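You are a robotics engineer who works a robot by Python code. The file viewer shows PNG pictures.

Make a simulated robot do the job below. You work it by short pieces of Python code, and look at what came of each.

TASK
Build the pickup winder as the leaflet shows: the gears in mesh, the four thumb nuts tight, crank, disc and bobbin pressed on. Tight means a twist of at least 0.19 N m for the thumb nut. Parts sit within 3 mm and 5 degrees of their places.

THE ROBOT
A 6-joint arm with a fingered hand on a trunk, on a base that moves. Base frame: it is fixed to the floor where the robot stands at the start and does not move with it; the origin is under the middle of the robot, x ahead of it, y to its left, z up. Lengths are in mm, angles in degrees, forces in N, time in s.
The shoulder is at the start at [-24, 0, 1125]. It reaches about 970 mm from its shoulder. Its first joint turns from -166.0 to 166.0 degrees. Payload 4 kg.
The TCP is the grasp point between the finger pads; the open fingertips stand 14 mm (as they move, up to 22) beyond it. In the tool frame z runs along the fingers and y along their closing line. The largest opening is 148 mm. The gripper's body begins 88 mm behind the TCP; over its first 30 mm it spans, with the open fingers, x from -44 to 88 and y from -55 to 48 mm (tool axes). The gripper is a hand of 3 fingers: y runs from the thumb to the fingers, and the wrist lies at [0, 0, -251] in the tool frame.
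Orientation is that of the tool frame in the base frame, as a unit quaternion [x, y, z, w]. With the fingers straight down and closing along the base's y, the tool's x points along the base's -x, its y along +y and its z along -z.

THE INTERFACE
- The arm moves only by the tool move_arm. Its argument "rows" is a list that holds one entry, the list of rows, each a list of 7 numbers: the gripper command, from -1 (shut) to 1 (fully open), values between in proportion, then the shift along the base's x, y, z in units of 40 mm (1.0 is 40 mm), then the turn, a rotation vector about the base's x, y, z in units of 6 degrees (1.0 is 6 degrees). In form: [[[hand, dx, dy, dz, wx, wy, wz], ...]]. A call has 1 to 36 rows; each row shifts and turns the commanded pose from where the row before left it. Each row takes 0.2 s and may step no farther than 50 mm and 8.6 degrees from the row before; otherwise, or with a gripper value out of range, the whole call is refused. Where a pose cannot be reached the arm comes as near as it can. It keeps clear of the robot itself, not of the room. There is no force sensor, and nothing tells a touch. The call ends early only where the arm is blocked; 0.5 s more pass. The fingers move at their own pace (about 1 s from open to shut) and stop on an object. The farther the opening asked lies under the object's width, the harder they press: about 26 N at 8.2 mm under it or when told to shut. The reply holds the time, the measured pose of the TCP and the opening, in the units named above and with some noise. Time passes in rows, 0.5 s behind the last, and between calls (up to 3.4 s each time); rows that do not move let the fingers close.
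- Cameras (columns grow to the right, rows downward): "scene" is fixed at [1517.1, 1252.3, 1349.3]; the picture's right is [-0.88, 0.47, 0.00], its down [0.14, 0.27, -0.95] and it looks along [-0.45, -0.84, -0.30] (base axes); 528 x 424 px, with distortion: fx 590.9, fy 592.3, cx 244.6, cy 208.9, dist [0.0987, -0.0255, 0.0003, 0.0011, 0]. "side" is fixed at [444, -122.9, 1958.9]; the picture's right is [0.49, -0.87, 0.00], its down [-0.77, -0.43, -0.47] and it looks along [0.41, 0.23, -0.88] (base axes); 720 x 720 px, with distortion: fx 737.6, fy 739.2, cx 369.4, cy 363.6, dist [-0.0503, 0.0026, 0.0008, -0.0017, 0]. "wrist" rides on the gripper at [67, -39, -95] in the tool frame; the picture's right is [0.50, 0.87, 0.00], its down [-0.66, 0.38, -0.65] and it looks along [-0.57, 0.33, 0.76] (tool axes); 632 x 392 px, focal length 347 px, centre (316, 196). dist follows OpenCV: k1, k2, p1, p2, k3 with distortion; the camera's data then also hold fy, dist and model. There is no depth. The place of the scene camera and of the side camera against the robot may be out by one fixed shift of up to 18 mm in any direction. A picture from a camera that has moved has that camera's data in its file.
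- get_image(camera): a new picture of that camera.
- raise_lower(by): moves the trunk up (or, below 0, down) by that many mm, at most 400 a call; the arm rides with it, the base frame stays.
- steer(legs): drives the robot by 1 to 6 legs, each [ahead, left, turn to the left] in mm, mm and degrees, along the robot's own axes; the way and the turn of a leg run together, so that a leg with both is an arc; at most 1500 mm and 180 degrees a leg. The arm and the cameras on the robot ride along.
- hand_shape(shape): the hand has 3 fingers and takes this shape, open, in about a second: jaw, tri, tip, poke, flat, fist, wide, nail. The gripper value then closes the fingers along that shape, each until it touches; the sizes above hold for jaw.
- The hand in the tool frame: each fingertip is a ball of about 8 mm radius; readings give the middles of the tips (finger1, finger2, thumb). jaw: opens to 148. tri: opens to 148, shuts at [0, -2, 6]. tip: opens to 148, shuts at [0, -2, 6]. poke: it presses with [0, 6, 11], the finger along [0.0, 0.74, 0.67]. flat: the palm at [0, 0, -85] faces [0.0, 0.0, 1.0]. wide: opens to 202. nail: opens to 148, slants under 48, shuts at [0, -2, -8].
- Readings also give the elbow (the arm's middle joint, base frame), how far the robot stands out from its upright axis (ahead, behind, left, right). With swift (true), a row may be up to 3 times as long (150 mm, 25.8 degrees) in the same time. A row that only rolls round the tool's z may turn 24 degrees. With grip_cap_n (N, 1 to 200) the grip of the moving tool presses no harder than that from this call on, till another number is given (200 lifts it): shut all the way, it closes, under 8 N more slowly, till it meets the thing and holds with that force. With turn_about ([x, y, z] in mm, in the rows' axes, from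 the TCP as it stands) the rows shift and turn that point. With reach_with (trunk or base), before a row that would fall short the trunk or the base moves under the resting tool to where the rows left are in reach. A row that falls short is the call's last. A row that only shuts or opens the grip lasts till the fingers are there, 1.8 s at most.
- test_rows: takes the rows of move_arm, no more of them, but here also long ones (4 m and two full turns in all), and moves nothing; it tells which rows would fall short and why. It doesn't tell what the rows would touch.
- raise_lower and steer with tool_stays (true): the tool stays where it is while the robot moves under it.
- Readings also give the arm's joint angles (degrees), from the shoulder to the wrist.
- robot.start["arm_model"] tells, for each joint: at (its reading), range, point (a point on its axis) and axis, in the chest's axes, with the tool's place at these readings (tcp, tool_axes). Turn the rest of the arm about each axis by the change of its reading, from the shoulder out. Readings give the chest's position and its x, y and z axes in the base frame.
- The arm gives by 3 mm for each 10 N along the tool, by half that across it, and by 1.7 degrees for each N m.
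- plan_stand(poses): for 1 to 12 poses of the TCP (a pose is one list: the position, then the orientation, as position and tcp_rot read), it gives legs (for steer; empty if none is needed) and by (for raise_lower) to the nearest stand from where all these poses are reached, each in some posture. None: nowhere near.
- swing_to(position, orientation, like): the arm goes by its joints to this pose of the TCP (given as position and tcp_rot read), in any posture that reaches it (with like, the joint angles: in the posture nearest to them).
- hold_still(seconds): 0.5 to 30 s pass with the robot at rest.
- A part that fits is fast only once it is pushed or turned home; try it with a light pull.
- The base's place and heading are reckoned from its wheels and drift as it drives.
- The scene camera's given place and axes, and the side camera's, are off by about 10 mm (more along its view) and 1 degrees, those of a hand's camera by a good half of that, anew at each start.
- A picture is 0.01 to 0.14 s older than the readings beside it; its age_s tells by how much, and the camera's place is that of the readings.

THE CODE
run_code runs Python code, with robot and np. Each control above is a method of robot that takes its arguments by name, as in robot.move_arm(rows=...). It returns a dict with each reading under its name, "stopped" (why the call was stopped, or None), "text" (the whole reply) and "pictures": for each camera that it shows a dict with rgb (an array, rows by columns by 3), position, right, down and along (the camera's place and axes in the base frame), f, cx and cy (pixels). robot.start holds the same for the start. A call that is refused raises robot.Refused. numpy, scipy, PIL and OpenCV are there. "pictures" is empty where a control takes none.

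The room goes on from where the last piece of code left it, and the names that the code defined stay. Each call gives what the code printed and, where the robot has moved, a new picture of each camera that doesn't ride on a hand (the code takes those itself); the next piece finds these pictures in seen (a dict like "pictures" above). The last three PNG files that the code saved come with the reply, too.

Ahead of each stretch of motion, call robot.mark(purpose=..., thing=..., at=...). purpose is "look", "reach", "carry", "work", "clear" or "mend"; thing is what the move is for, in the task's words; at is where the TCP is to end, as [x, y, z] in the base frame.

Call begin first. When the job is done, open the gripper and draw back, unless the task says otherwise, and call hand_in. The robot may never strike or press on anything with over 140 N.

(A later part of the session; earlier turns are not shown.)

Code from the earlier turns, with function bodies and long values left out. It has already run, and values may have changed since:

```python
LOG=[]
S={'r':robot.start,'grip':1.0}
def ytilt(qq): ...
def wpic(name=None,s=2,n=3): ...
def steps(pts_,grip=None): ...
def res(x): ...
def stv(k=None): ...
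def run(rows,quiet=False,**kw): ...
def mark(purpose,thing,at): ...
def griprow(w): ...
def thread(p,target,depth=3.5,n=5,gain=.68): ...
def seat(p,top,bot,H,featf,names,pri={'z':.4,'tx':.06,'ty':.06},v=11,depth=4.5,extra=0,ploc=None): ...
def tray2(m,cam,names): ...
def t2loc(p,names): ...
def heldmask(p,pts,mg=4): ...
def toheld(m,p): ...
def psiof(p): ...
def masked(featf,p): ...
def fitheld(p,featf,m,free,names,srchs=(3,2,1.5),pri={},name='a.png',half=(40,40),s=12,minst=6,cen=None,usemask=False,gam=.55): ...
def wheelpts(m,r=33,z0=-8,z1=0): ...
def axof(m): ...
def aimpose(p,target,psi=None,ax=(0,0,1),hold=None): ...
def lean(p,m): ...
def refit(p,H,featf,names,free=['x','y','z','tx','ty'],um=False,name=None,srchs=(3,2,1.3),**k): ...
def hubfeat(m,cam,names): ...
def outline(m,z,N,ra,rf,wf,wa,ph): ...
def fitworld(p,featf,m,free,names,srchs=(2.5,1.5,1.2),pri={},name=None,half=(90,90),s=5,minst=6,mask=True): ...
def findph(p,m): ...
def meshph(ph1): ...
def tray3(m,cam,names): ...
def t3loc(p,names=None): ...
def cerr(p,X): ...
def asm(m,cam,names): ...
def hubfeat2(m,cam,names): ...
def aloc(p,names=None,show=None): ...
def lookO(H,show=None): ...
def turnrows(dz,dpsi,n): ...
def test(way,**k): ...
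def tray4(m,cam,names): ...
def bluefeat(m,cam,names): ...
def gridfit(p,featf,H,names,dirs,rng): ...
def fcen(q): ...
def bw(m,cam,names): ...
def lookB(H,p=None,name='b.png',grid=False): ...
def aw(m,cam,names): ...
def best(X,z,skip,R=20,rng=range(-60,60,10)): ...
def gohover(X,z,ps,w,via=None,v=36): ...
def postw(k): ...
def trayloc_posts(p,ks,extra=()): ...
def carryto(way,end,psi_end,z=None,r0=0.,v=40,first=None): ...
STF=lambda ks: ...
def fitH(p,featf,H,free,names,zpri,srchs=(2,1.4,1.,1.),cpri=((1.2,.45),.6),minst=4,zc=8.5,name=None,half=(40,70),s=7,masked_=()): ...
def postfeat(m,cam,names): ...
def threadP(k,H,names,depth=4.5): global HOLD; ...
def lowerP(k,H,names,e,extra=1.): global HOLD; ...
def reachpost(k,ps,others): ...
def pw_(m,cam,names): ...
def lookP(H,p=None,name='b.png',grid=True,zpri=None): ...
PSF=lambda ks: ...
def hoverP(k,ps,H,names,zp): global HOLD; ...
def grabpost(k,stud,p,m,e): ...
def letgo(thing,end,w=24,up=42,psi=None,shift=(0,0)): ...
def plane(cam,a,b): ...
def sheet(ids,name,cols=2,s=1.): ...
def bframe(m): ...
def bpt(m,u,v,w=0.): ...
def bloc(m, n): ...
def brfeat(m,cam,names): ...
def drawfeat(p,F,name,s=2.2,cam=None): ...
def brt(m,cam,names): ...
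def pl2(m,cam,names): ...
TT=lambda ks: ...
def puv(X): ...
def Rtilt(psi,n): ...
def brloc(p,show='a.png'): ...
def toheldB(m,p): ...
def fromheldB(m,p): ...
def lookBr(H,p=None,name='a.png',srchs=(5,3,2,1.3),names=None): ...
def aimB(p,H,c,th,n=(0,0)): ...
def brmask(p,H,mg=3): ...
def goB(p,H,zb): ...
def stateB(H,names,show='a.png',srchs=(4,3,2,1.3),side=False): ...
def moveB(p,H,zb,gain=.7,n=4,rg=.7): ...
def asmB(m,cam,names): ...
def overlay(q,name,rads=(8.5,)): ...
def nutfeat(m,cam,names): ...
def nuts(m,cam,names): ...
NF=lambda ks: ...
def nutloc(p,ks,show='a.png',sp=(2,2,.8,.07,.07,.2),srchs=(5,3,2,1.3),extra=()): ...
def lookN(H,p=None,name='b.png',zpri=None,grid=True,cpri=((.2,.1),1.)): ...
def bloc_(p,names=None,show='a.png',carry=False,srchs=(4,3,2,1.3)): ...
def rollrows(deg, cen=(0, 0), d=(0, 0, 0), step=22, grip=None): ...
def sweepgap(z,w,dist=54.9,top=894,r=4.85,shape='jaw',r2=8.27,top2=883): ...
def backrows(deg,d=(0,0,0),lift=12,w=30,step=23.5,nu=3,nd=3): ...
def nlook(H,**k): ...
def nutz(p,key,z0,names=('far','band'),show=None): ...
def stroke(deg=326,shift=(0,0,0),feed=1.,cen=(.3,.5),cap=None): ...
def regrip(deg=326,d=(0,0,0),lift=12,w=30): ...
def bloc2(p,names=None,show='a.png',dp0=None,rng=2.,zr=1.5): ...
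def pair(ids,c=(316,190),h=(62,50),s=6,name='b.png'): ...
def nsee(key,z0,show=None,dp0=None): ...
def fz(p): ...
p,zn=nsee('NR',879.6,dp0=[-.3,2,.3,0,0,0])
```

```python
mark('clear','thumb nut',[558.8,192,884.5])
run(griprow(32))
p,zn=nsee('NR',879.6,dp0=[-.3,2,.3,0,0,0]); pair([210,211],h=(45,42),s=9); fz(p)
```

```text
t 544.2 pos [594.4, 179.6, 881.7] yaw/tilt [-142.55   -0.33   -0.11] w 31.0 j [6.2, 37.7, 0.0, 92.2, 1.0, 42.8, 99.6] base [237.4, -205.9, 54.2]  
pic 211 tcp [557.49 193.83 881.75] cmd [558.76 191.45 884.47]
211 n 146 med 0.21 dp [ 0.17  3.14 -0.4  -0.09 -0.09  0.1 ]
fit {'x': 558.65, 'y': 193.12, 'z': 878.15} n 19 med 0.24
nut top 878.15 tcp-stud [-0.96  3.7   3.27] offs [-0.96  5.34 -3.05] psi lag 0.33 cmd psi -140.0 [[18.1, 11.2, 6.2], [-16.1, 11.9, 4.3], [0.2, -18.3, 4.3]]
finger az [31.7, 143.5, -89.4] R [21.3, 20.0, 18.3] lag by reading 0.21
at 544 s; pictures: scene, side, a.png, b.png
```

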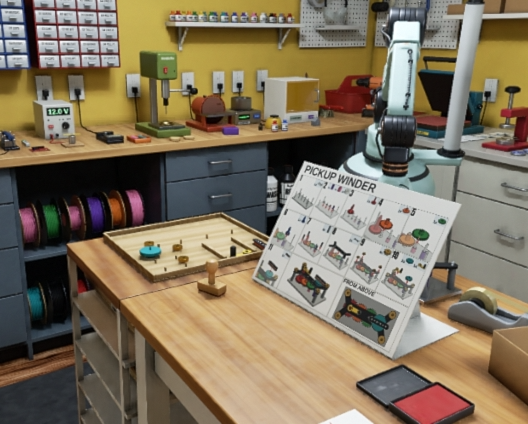

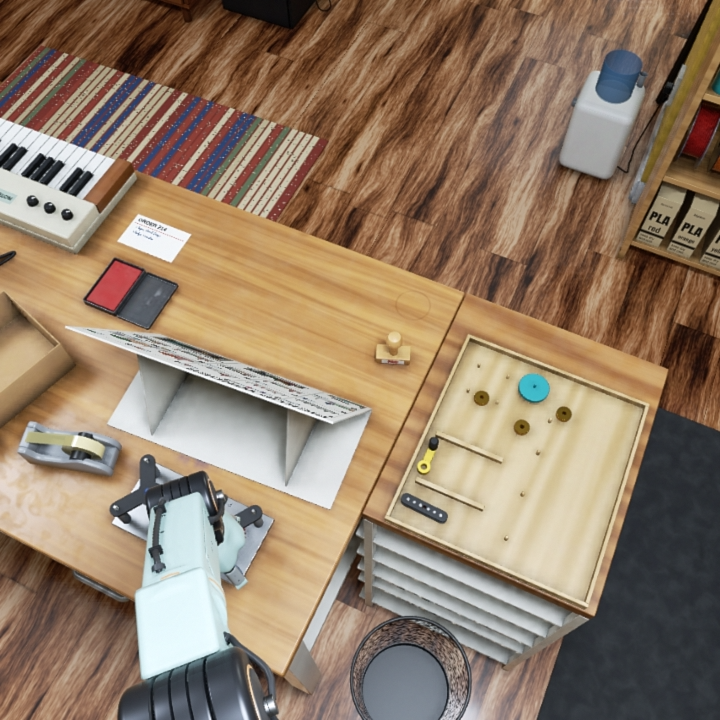

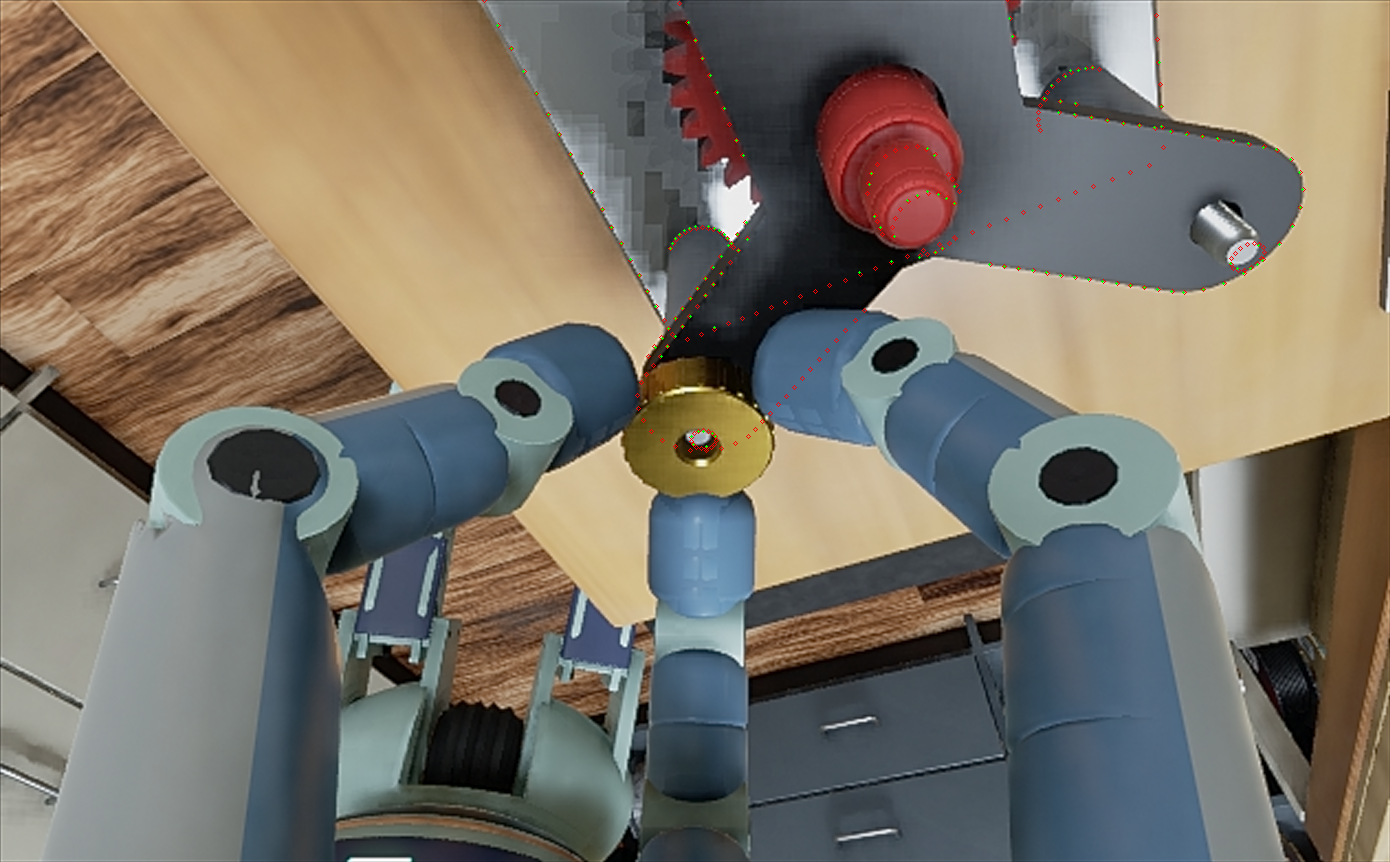

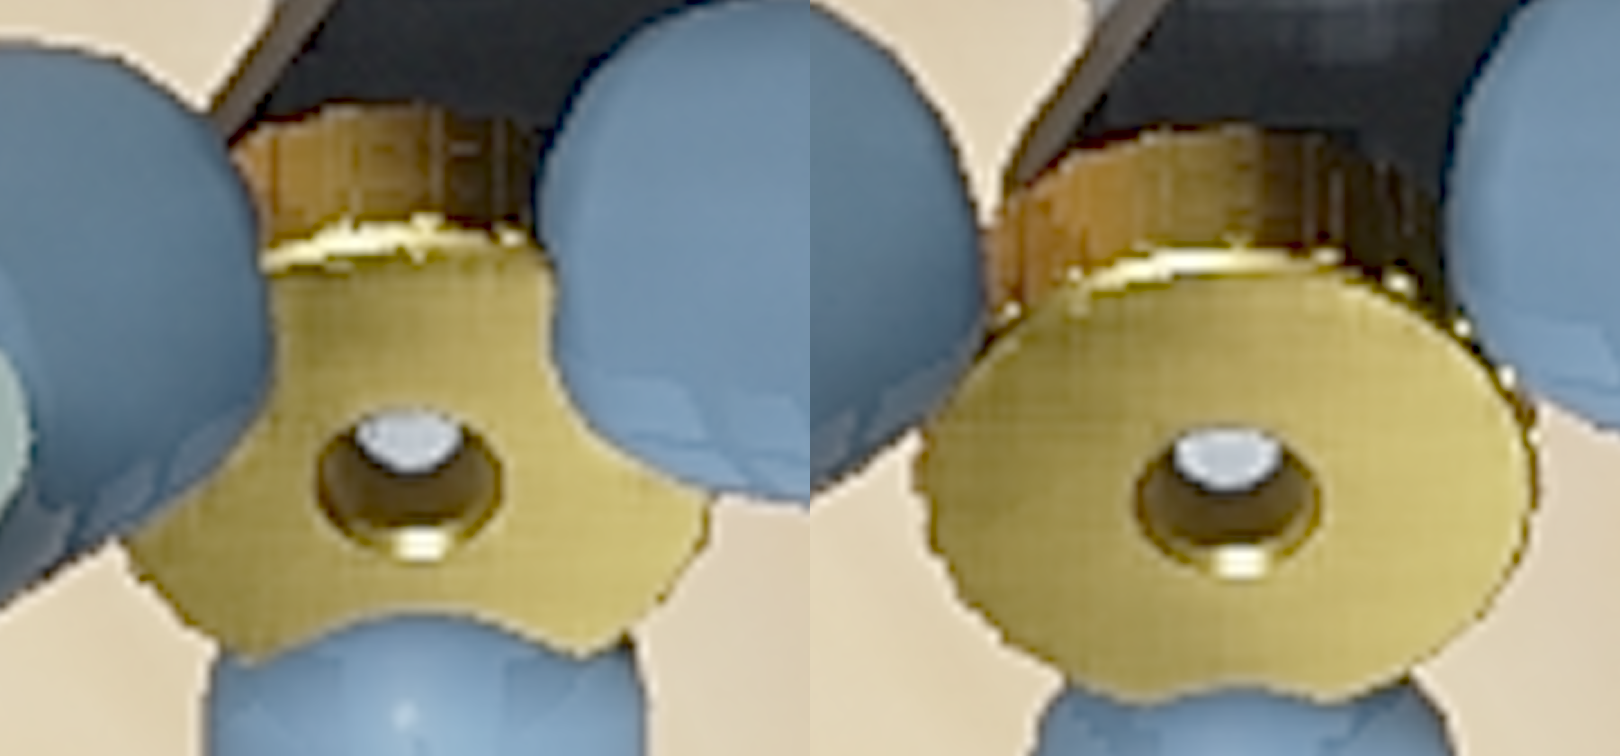

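```python
p=wpic(); pair([211,212],h=(45,42),s=9); print(p['r']['fingertips'])
for l in LOG[-26:]:
    f=np.array(l['fingertips']); print(l['time_s'],l['width'],np.hypot(f[:,0],f[:,1]).round(1),f[:,2],ytilt(l['tcp_rot']),l['joint angles'][-1])
```

```text
pic 212 tcp [557.49 193.83 881.75] cmd [558.76 191.45 884.47]
[[18.1, 11.2, 6.2], [-16.1, 11.9, 4.3], [0.2, -18.3, 4.3]]
491.9 20.4 [19.9 18.  16.7] [6.1 5.5 5.8] [119.33   0.29   0.49] -163.1
493.4 21.0 [19.9 16.5 16.6] [6.1 6.1 5.5] [119.33   0.19   0.55] -163.2
494.2 21.0 [19.9 16.5 16.6] [6.1 6.1 5.5] [119.23   0.29   0.49] -163.2
495.9 20.6 [18.3 18.6 17.8] [4.6 5.6 5. ] [ 8.83  0.14 -0.33] -52.1
498.3 21.3 [18.8 17.5 17.2] [5.2 6.  4.4] [153.18   0.13   0.56] 162.7
499.4 28.8 [21.4 21.4 22.2] [6.2 5.5 5.7] [153.51   0.11   0.45] 162.4
502.7 30.4 [23.7 22.3 22.6] [5.5 5.6 6.1] [119.74   0.23   0.4 ] -164.2
506.3 22.1 [18.9 17.4 17.1] [5.9 4.6 5. ] [153.18  -0.03   0.36] 163.2
510.4 30.5 [23.4 22.4 23.1] [6.  5.2 6.2] [119.74   0.03   0.51] -163.7
514.3 21.5 [19.3 18.  16.8] [7.3 4.6 4.2] [152.93  -0.12   0.5 ] 163.5
518.4 30.9 [23.9 22.7 22.6] [6.4 6.3 5. ] [119.74  -0.03   0.41] -163.3
522.2 20.9 [17.1 15.1 15.7] [4.8 4.5 3.6] [153.04  -0.14   0.39] 163.5
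522.7 21.0 [17.1 15.1 15.7] [4.8 4.5 3.6] [146.17  -0.26   0.32] 170.2
527.0 31.0 [23.5 23.6 23.2] [6.3 5.9 5.9] [119.23   0.07   0.35] -163.0
529.3 22.5 [17.6 17.5 19.4] [6.1 5.9 5.8] [ 2.18  0.12 -0.34] -45.2
533.4 22.5 [17.6 19.  19.4] [6.1 6.3 5.8] [-24.71  -0.01  -0.58] -17.7
534.6 21.8 [16.9 18.5 17.6] [5.9 5.3 5. ] [-36.72   0.15  -0.29] -6.4
535.9 22.6 [16.9 19.4 17.6] [5.9 5.  5. ] [-60.67   0.02  -0.41] 17.7
536.8 22.6 [15.7 17.6 16. ] [5.9 5.1 3.9] [-68.24  -0.22  -0.13] 25.4
538.1 22.8 [15.9 16.  16. ] [5.1 3.5 3.9] [-77.98  -0.14  -0.18] 34.9
539.2 22.9 [15.4 15.6 14.7] [5.1 4.2 2.5] [-90.    -0.49  -0.32] 47.4
540.2 22.7 [15.4 15.6 14.7] [5.1 4.2 2.5] [-101.93   -0.5    -0.11] 59.3
541.3 22.6 [15.7 15.6 14.7] [5.7 4.2 2.5] [-115.89   -0.35   -0.09] 73.1
541.9 21.4 [15.6 15.2 14.7] [4.2 3.8 2.5] [-123.13   -0.46   -0.12] 80.3
543.1 21.4 [16.1 15.3 14.7] [4.7 4.6 2.5] [-142.19   -0.47   -0.04] 99.3
544.2 31.0 [21.3 20.  18.3] [6.2 4.3 4.3] [-142.55   -0.33   -0.11] 99.6
at 544 s; pictures: b.png
```

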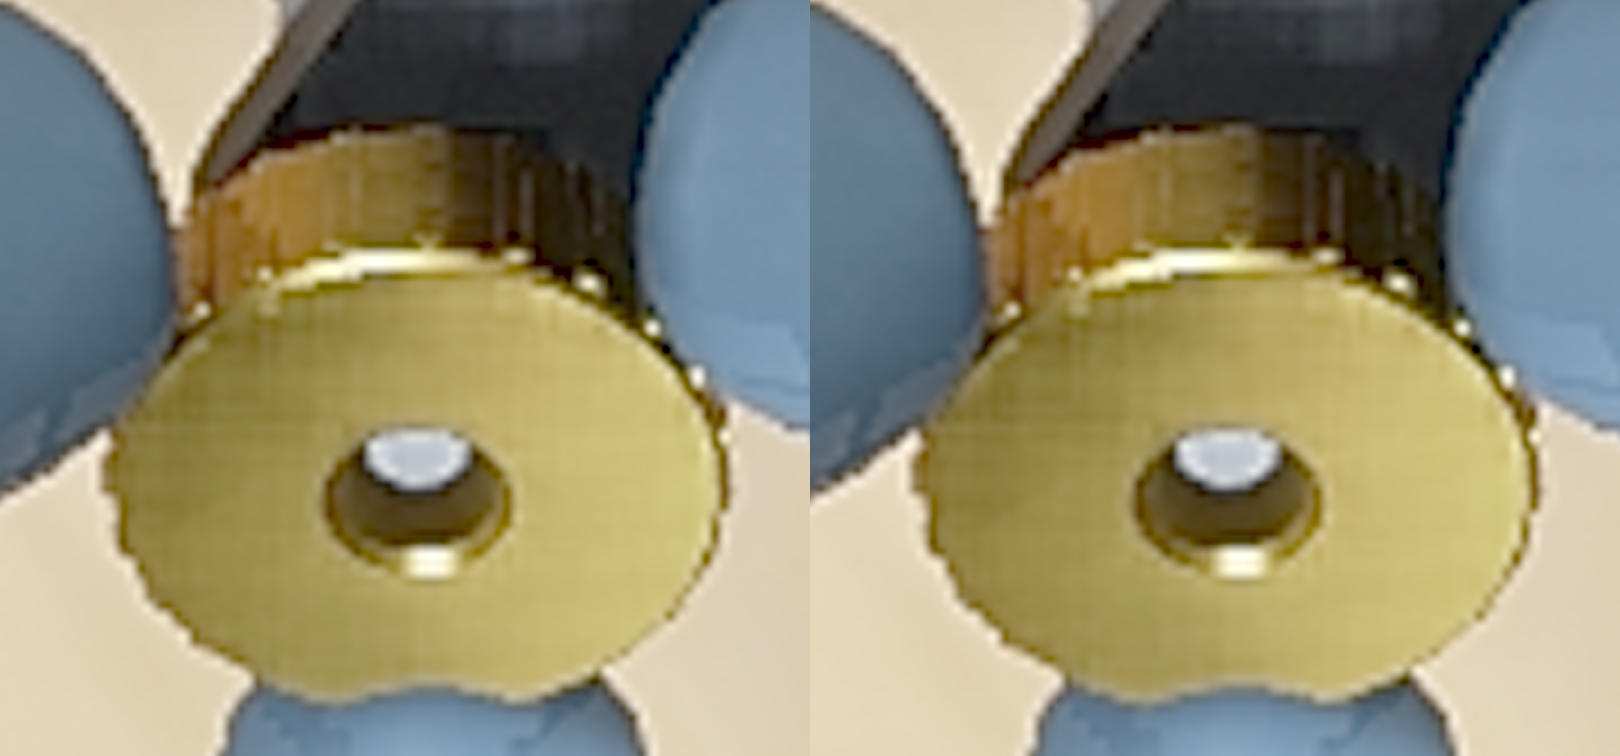

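```python
run(griprow(40))
p,zn=nsee('NR',879.6,dp0=[-.3,2,.3,0,0,0]); pair([212,213],h=(45,42),s=9); fz(p)
```

```text
t 545.1 pos [594.4, 179.4, 881.7] yaw/tilt [-142.55   -0.36   -0.  ] w 40.1 j [6.2, 37.7, 0.0, 92.2, 0.9, 42.8, 99.6] base [237.4, -205.9, 54.2]  
pic 213 tcp [557.63 193.57 881.78] cmd [558.76 191.45 884.47]
213 n 148 med 0.18 dp [ 0.19  3.28 -0.46 -0.13 -0.06  0.05]
fit {'x': 558.51, 'y': 193.18, 'z': 878.29} n 21 med 0.32
nut top 878.29 tcp-stud [-0.93  3.54  3.17] offs [-0.92  5.18 -3.02] psi lag 0.32 cmd psi -140.0 [[24.0, 14.3, 5.9], [-24.3, 13.9, 5.7], [0.2, -26.9, 5.8]]
finger az [30.8, 150.2, -89.6] R [27.9, 28.0, 26.9] lag by reading 0.21
at 545 s; pictures: scene, side, a.png, b.png
```

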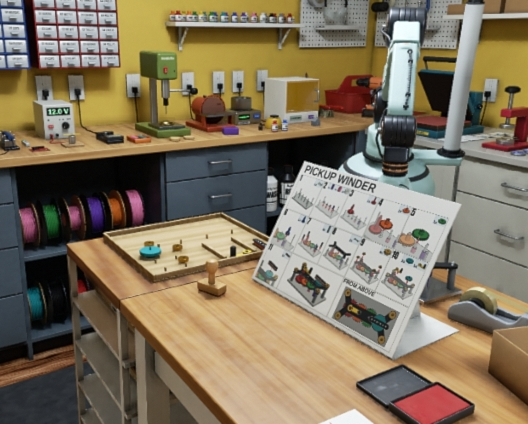

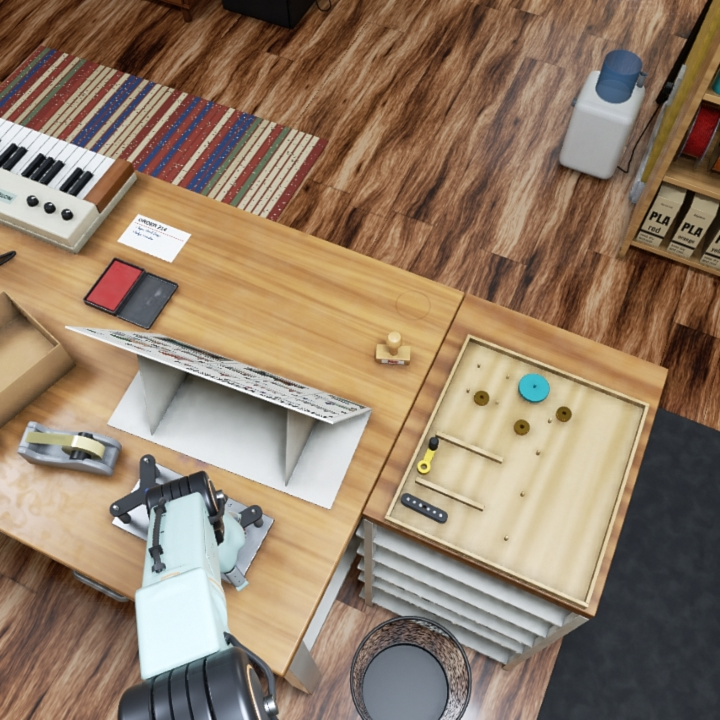

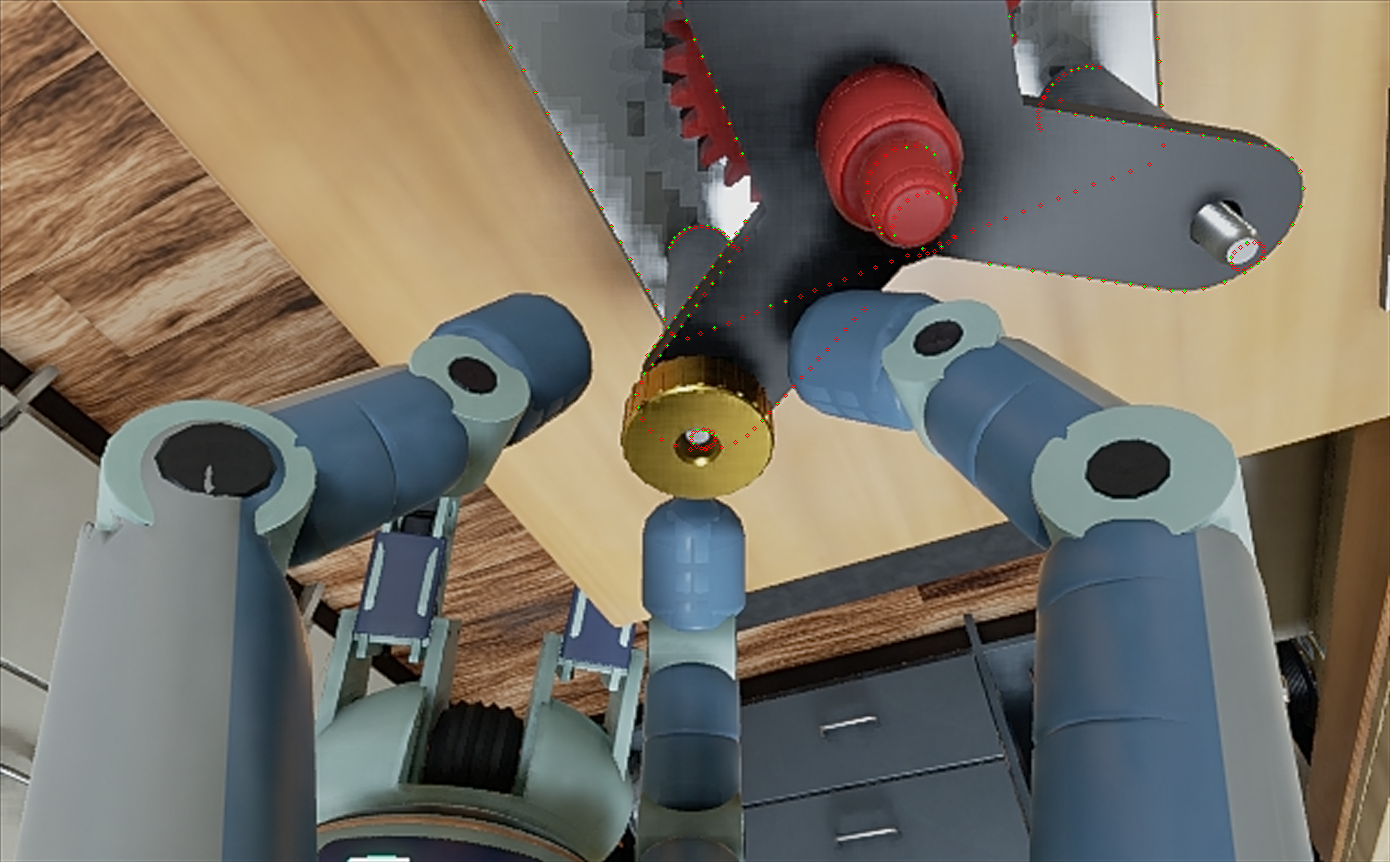

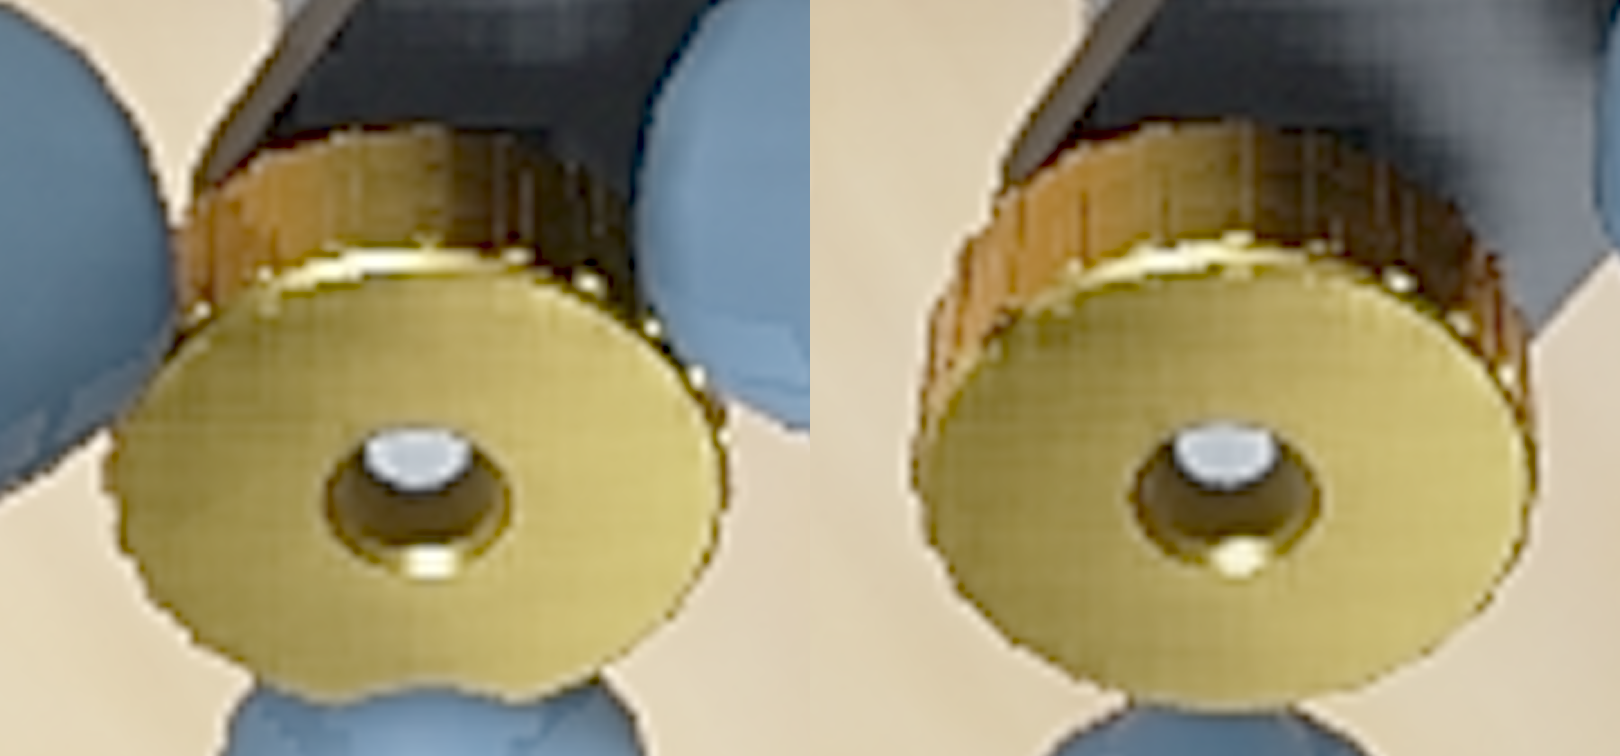

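```python
mark('work','thumb nut',[558.8,193.1,882.5])
run(steps([S['cp']+[.5,-1.0,0]],grip=-1.)+griprow(None),grip_cap_n=200)
p,zn=nsee('NR',879.6,dp0=[-.3,2,.3,0,0,0]); fz(p)
run(rollrows(-7.5,cen=(0,0),step=4))
p,zn=nsee('NR',879.6,dp0=[-.3,2,.3,0,0,0]); fz(p)
run(rollrows(-7.5,cen=(0,0),step=4))
p,zn=nsee('NR',879.6,dp0=[-.3,2,.3,0,0,0]); fz(p)
pair([213,214,215,216],h=(45,42),s=9)
```

```text
t 546.0 pos [595.7, 179.2, 882.6] yaw/tilt [-142.55   -0.36   -0.  ] w 22.9 j [6.3, 37.6, 0.0, 92.4, 1.0, 42.7, 99.5] base [237.4, -205.9, 54.2]  
pic 214 tcp [558.   192.89 881.96] cmd [559.26 190.45 884.47]
214 n 143 med 0.19 dp [-0.04  2.54 -0.58 -0.16 -0.11  0.14]
fit {'x': 558.46, 'y': 193.22, 'z': 878.41} n 22 med 0.50
nut top 878.41 tcp-stud [-0.53  2.02  3.11] offs [-1.03  4.66 -2.95] psi lag 0.34 cmd psi -140.0 [[16.8, 10.0, 6.1], [-15.5, 9.1, 5.9], [-0.3, -19.8, 5.5]]
finger az [30.8, 149.6, -90.9] R [19.6, 18.0, 19.8] lag by reading 0.21
t 546.9 pos [595.5, 178.5, 882.1] yaw/tilt [-150.09   -0.28    0.16] w 20.9 j [6.5, 37.8, 0.0, 92.3, 1.1, 42.8, 106.8] base [237.3, -205.9, 54.2]  
pic 215 tcp [558.56 191.45 881.24] cmd [559.26 190.45 884.47]
215 n 116 med 0.24 dp [ 1.67  2.26 -0.17  0.07 -0.05  0.  ]
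fit {'x': 558.87, 'y': 193.04, 'z': 878.77} n 26 med 0.30
nut top 878.77 tcp-stud [1.44 0.82 2.18] offs [ 0.95  3.45 -3.53] psi lag 0.16 cmd psi -147.5 [[14.0, 6.8, 4.5], [-11.8, 10.6, 4.8], [0.0, -15.3, 5.5]]
finger az [25.9, 138.1, -90.0] R [15.6, 15.9, 15.3] lag by reading 0.17
t 547.8 pos [595.3, 178.6, 882.2] yaw/tilt [-157.38   -0.54    0.36] w 21.0 j [6.5, 37.9, 0.0, 92.0, 1.2, 43.2, 113.9] base [237.3, -205.9, 54.2]  
pic 216 tcp [558.46 191.91 881.55] cmd [559.26 190.45 884.47]
216 n 89 med 0.25 dp [ 0.9   2.1   0.59  0.05 -0.1   0.02]
fit {'x': 558.45, 'y': 193.31, 'z': 879.98} n 25 med 0.25
nut top 879.98 tcp-stud [0.67 1.04 2.02] offs [ 0.18  3.68 -2.48] psi lag 0.45 cmd psi -155.0 [[14.1, 5.8, 3.3], [-12.7, 9.2, 5.1], [0.3, -16.1, 3.7]]
finger az [22.4, 144.1, -88.9] R [15.2, 15.7, 16.1] lag by reading 0.38
at 548 s; pictures: scene, side, a.png, b.png
```

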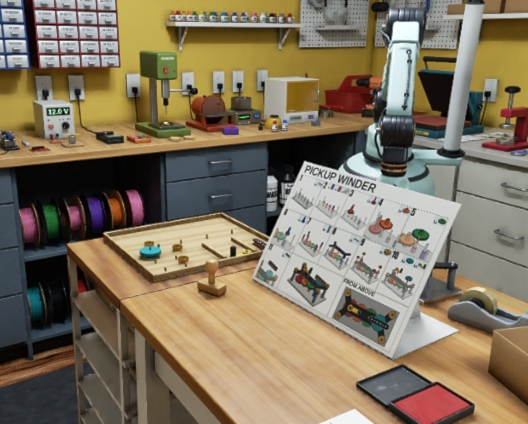

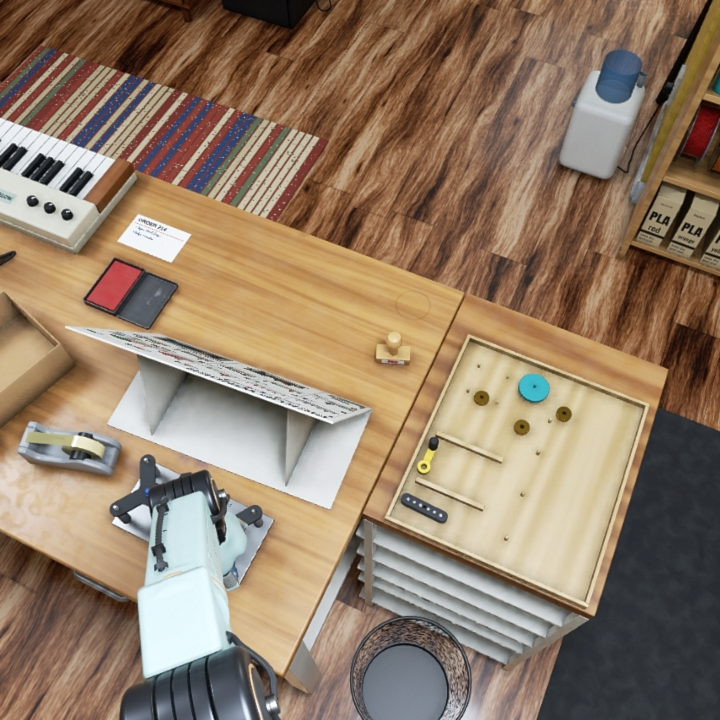

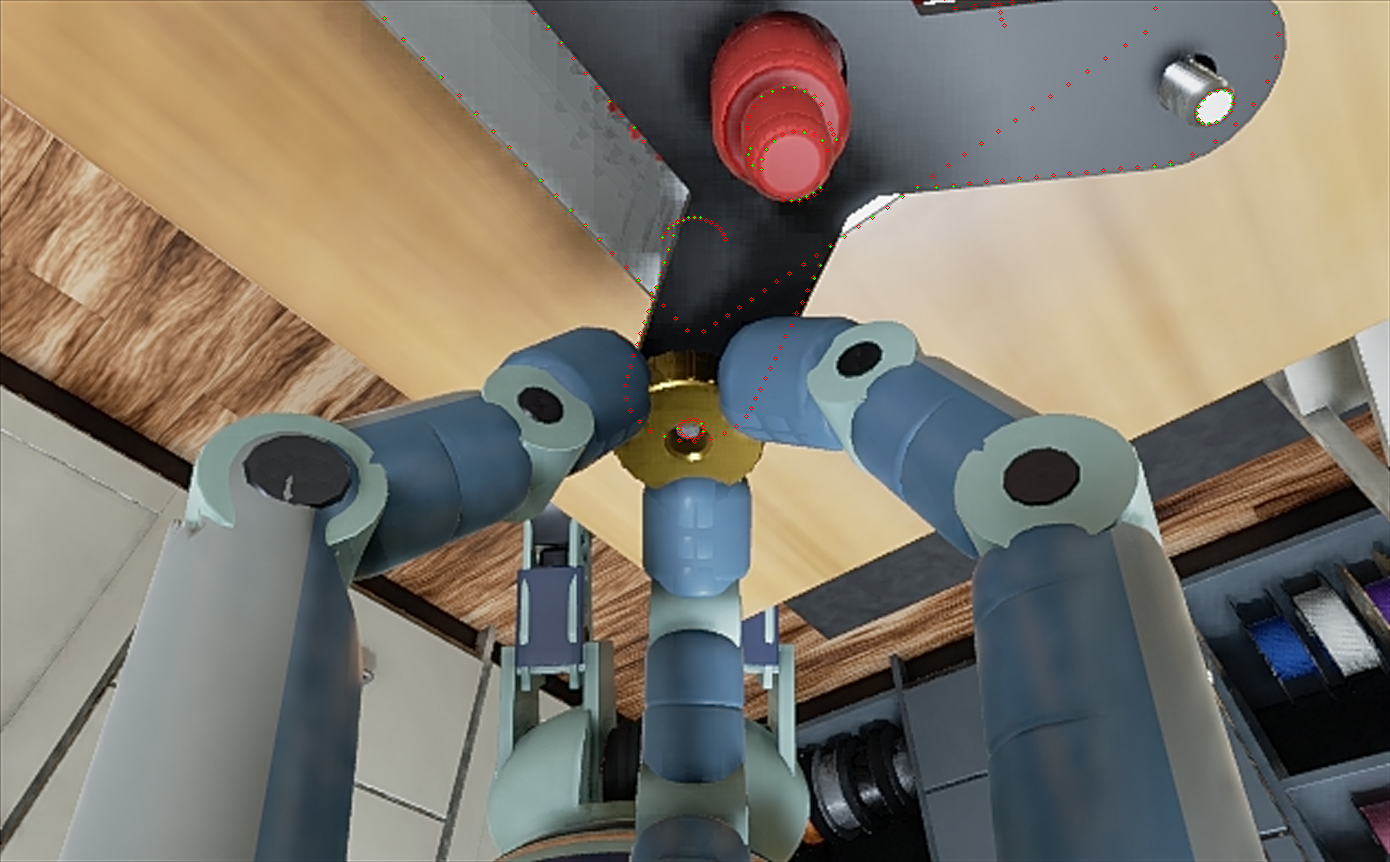

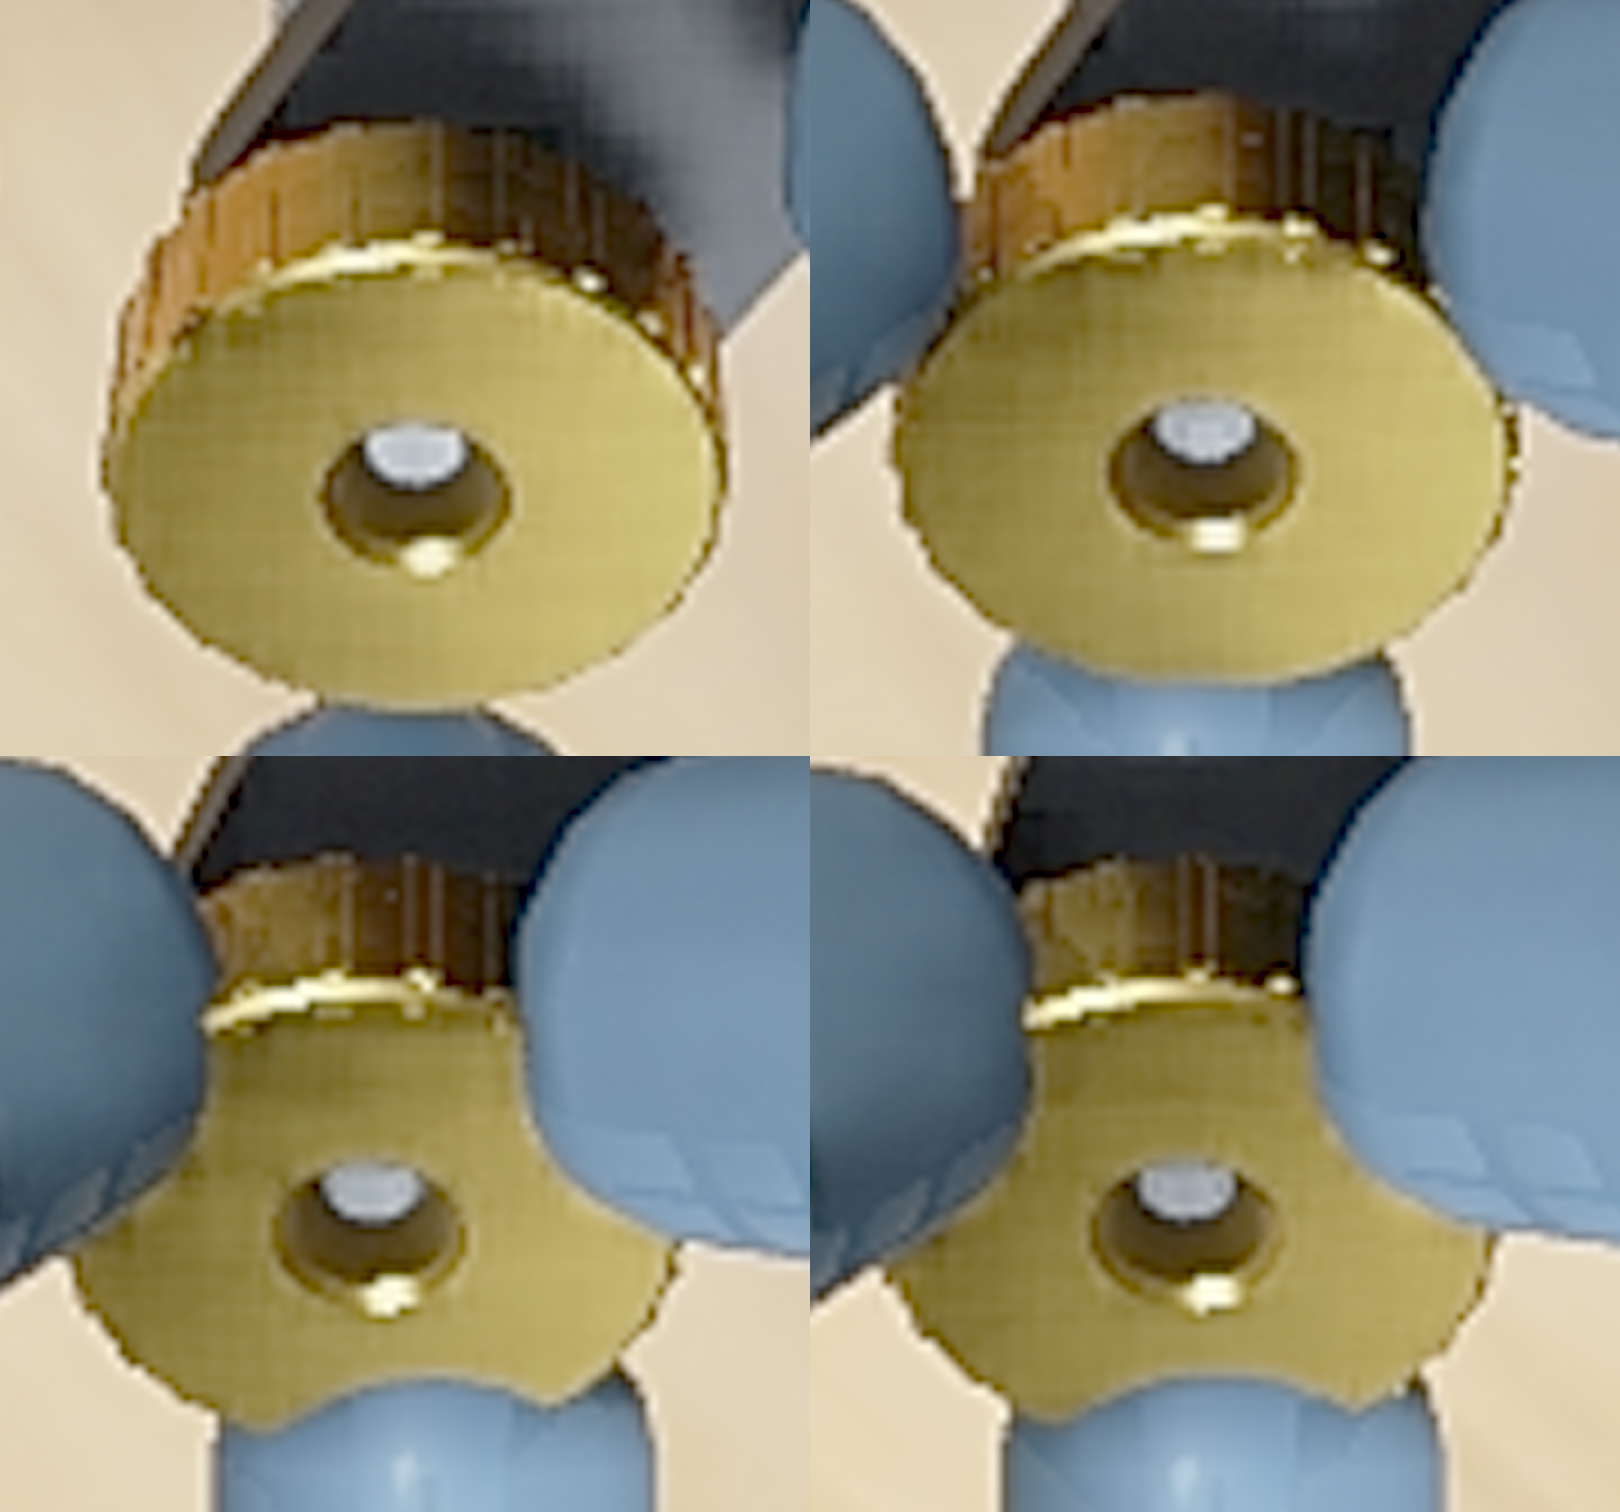

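```python
for k in range(2):
    run(rollrows(-7.5,cen=(0,0),step=4))
    p,zn=nsee('NR',879.6,dp0=[.8,2,.5,0,0,0]); fz(p)
pair([215,216,217,218],h=(45,42),s=9)
```

```text
t 548.5 pos [595.0, 179.0, 882.2] yaw/tilt [-164.6    -0.4     0.41] w 20.9 j [6.5, 37.9, 0.0, 92.0, 1.4, 43.2, 121.0] base [237.3, -205.9, 54.2]  
pic 217 tcp [558.44 192.32 881.4 ] cmd [559.26 190.45 884.47]
217 n 87 med 0.37 dp [ 0.43  2.72  1.63 -0.02 -0.25 -0.11]
fit {'x': 558.55, 'y': 193.3, 'z': 880.16} n 17 med 0.38
nut top 880.16 tcp-stud [0.27 2.06 2.63] offs [-0.22  4.7  -1.69] psi lag 0.59 cmd psi -162.5 [[15.4, 5.5, 4.7], [-11.3, 10.0, 5.8], [0.3, -15.6, 4.1]]
finger az [19.7, 138.5, -88.9] R [16.4, 15.1, 15.6] lag by reading 0.66
t 549.4 pos [595.0, 179.6, 881.3] yaw/tilt [-172.2    -0.37    0.32] w 20.3 j [6.4, 37.8, 0.0, 92.1, 1.2, 43.0, 128.9] base [237.4, -205.9, 54.2]  
pic 218 tcp [558.16 192.97 881.46] cmd [559.26 190.45 884.47]
218 n 76 med 0.20 dp [ 0.49  2.44  0.21 -0.03 -0.21  0.14]
fit {'x': 558.75, 'y': 193.22, 'z': 880.1} n 14 med 0.49
nut top 880.10 tcp-stud [0.25 2.15 1.35] offs [-0.24  4.78 -3.02] psi lag 0.74 cmd psi -170.0 [[15.2, 4.6, 4.4], [-10.8, 10.4, 4.7], [0.3, -15.6, 4.1]]
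finger az [16.8, 136.1, -88.9] R [15.9, 15.0, 15.6] lag by reading 0.56
at 549 s; pictures: scene, side, a.png, b.png
```

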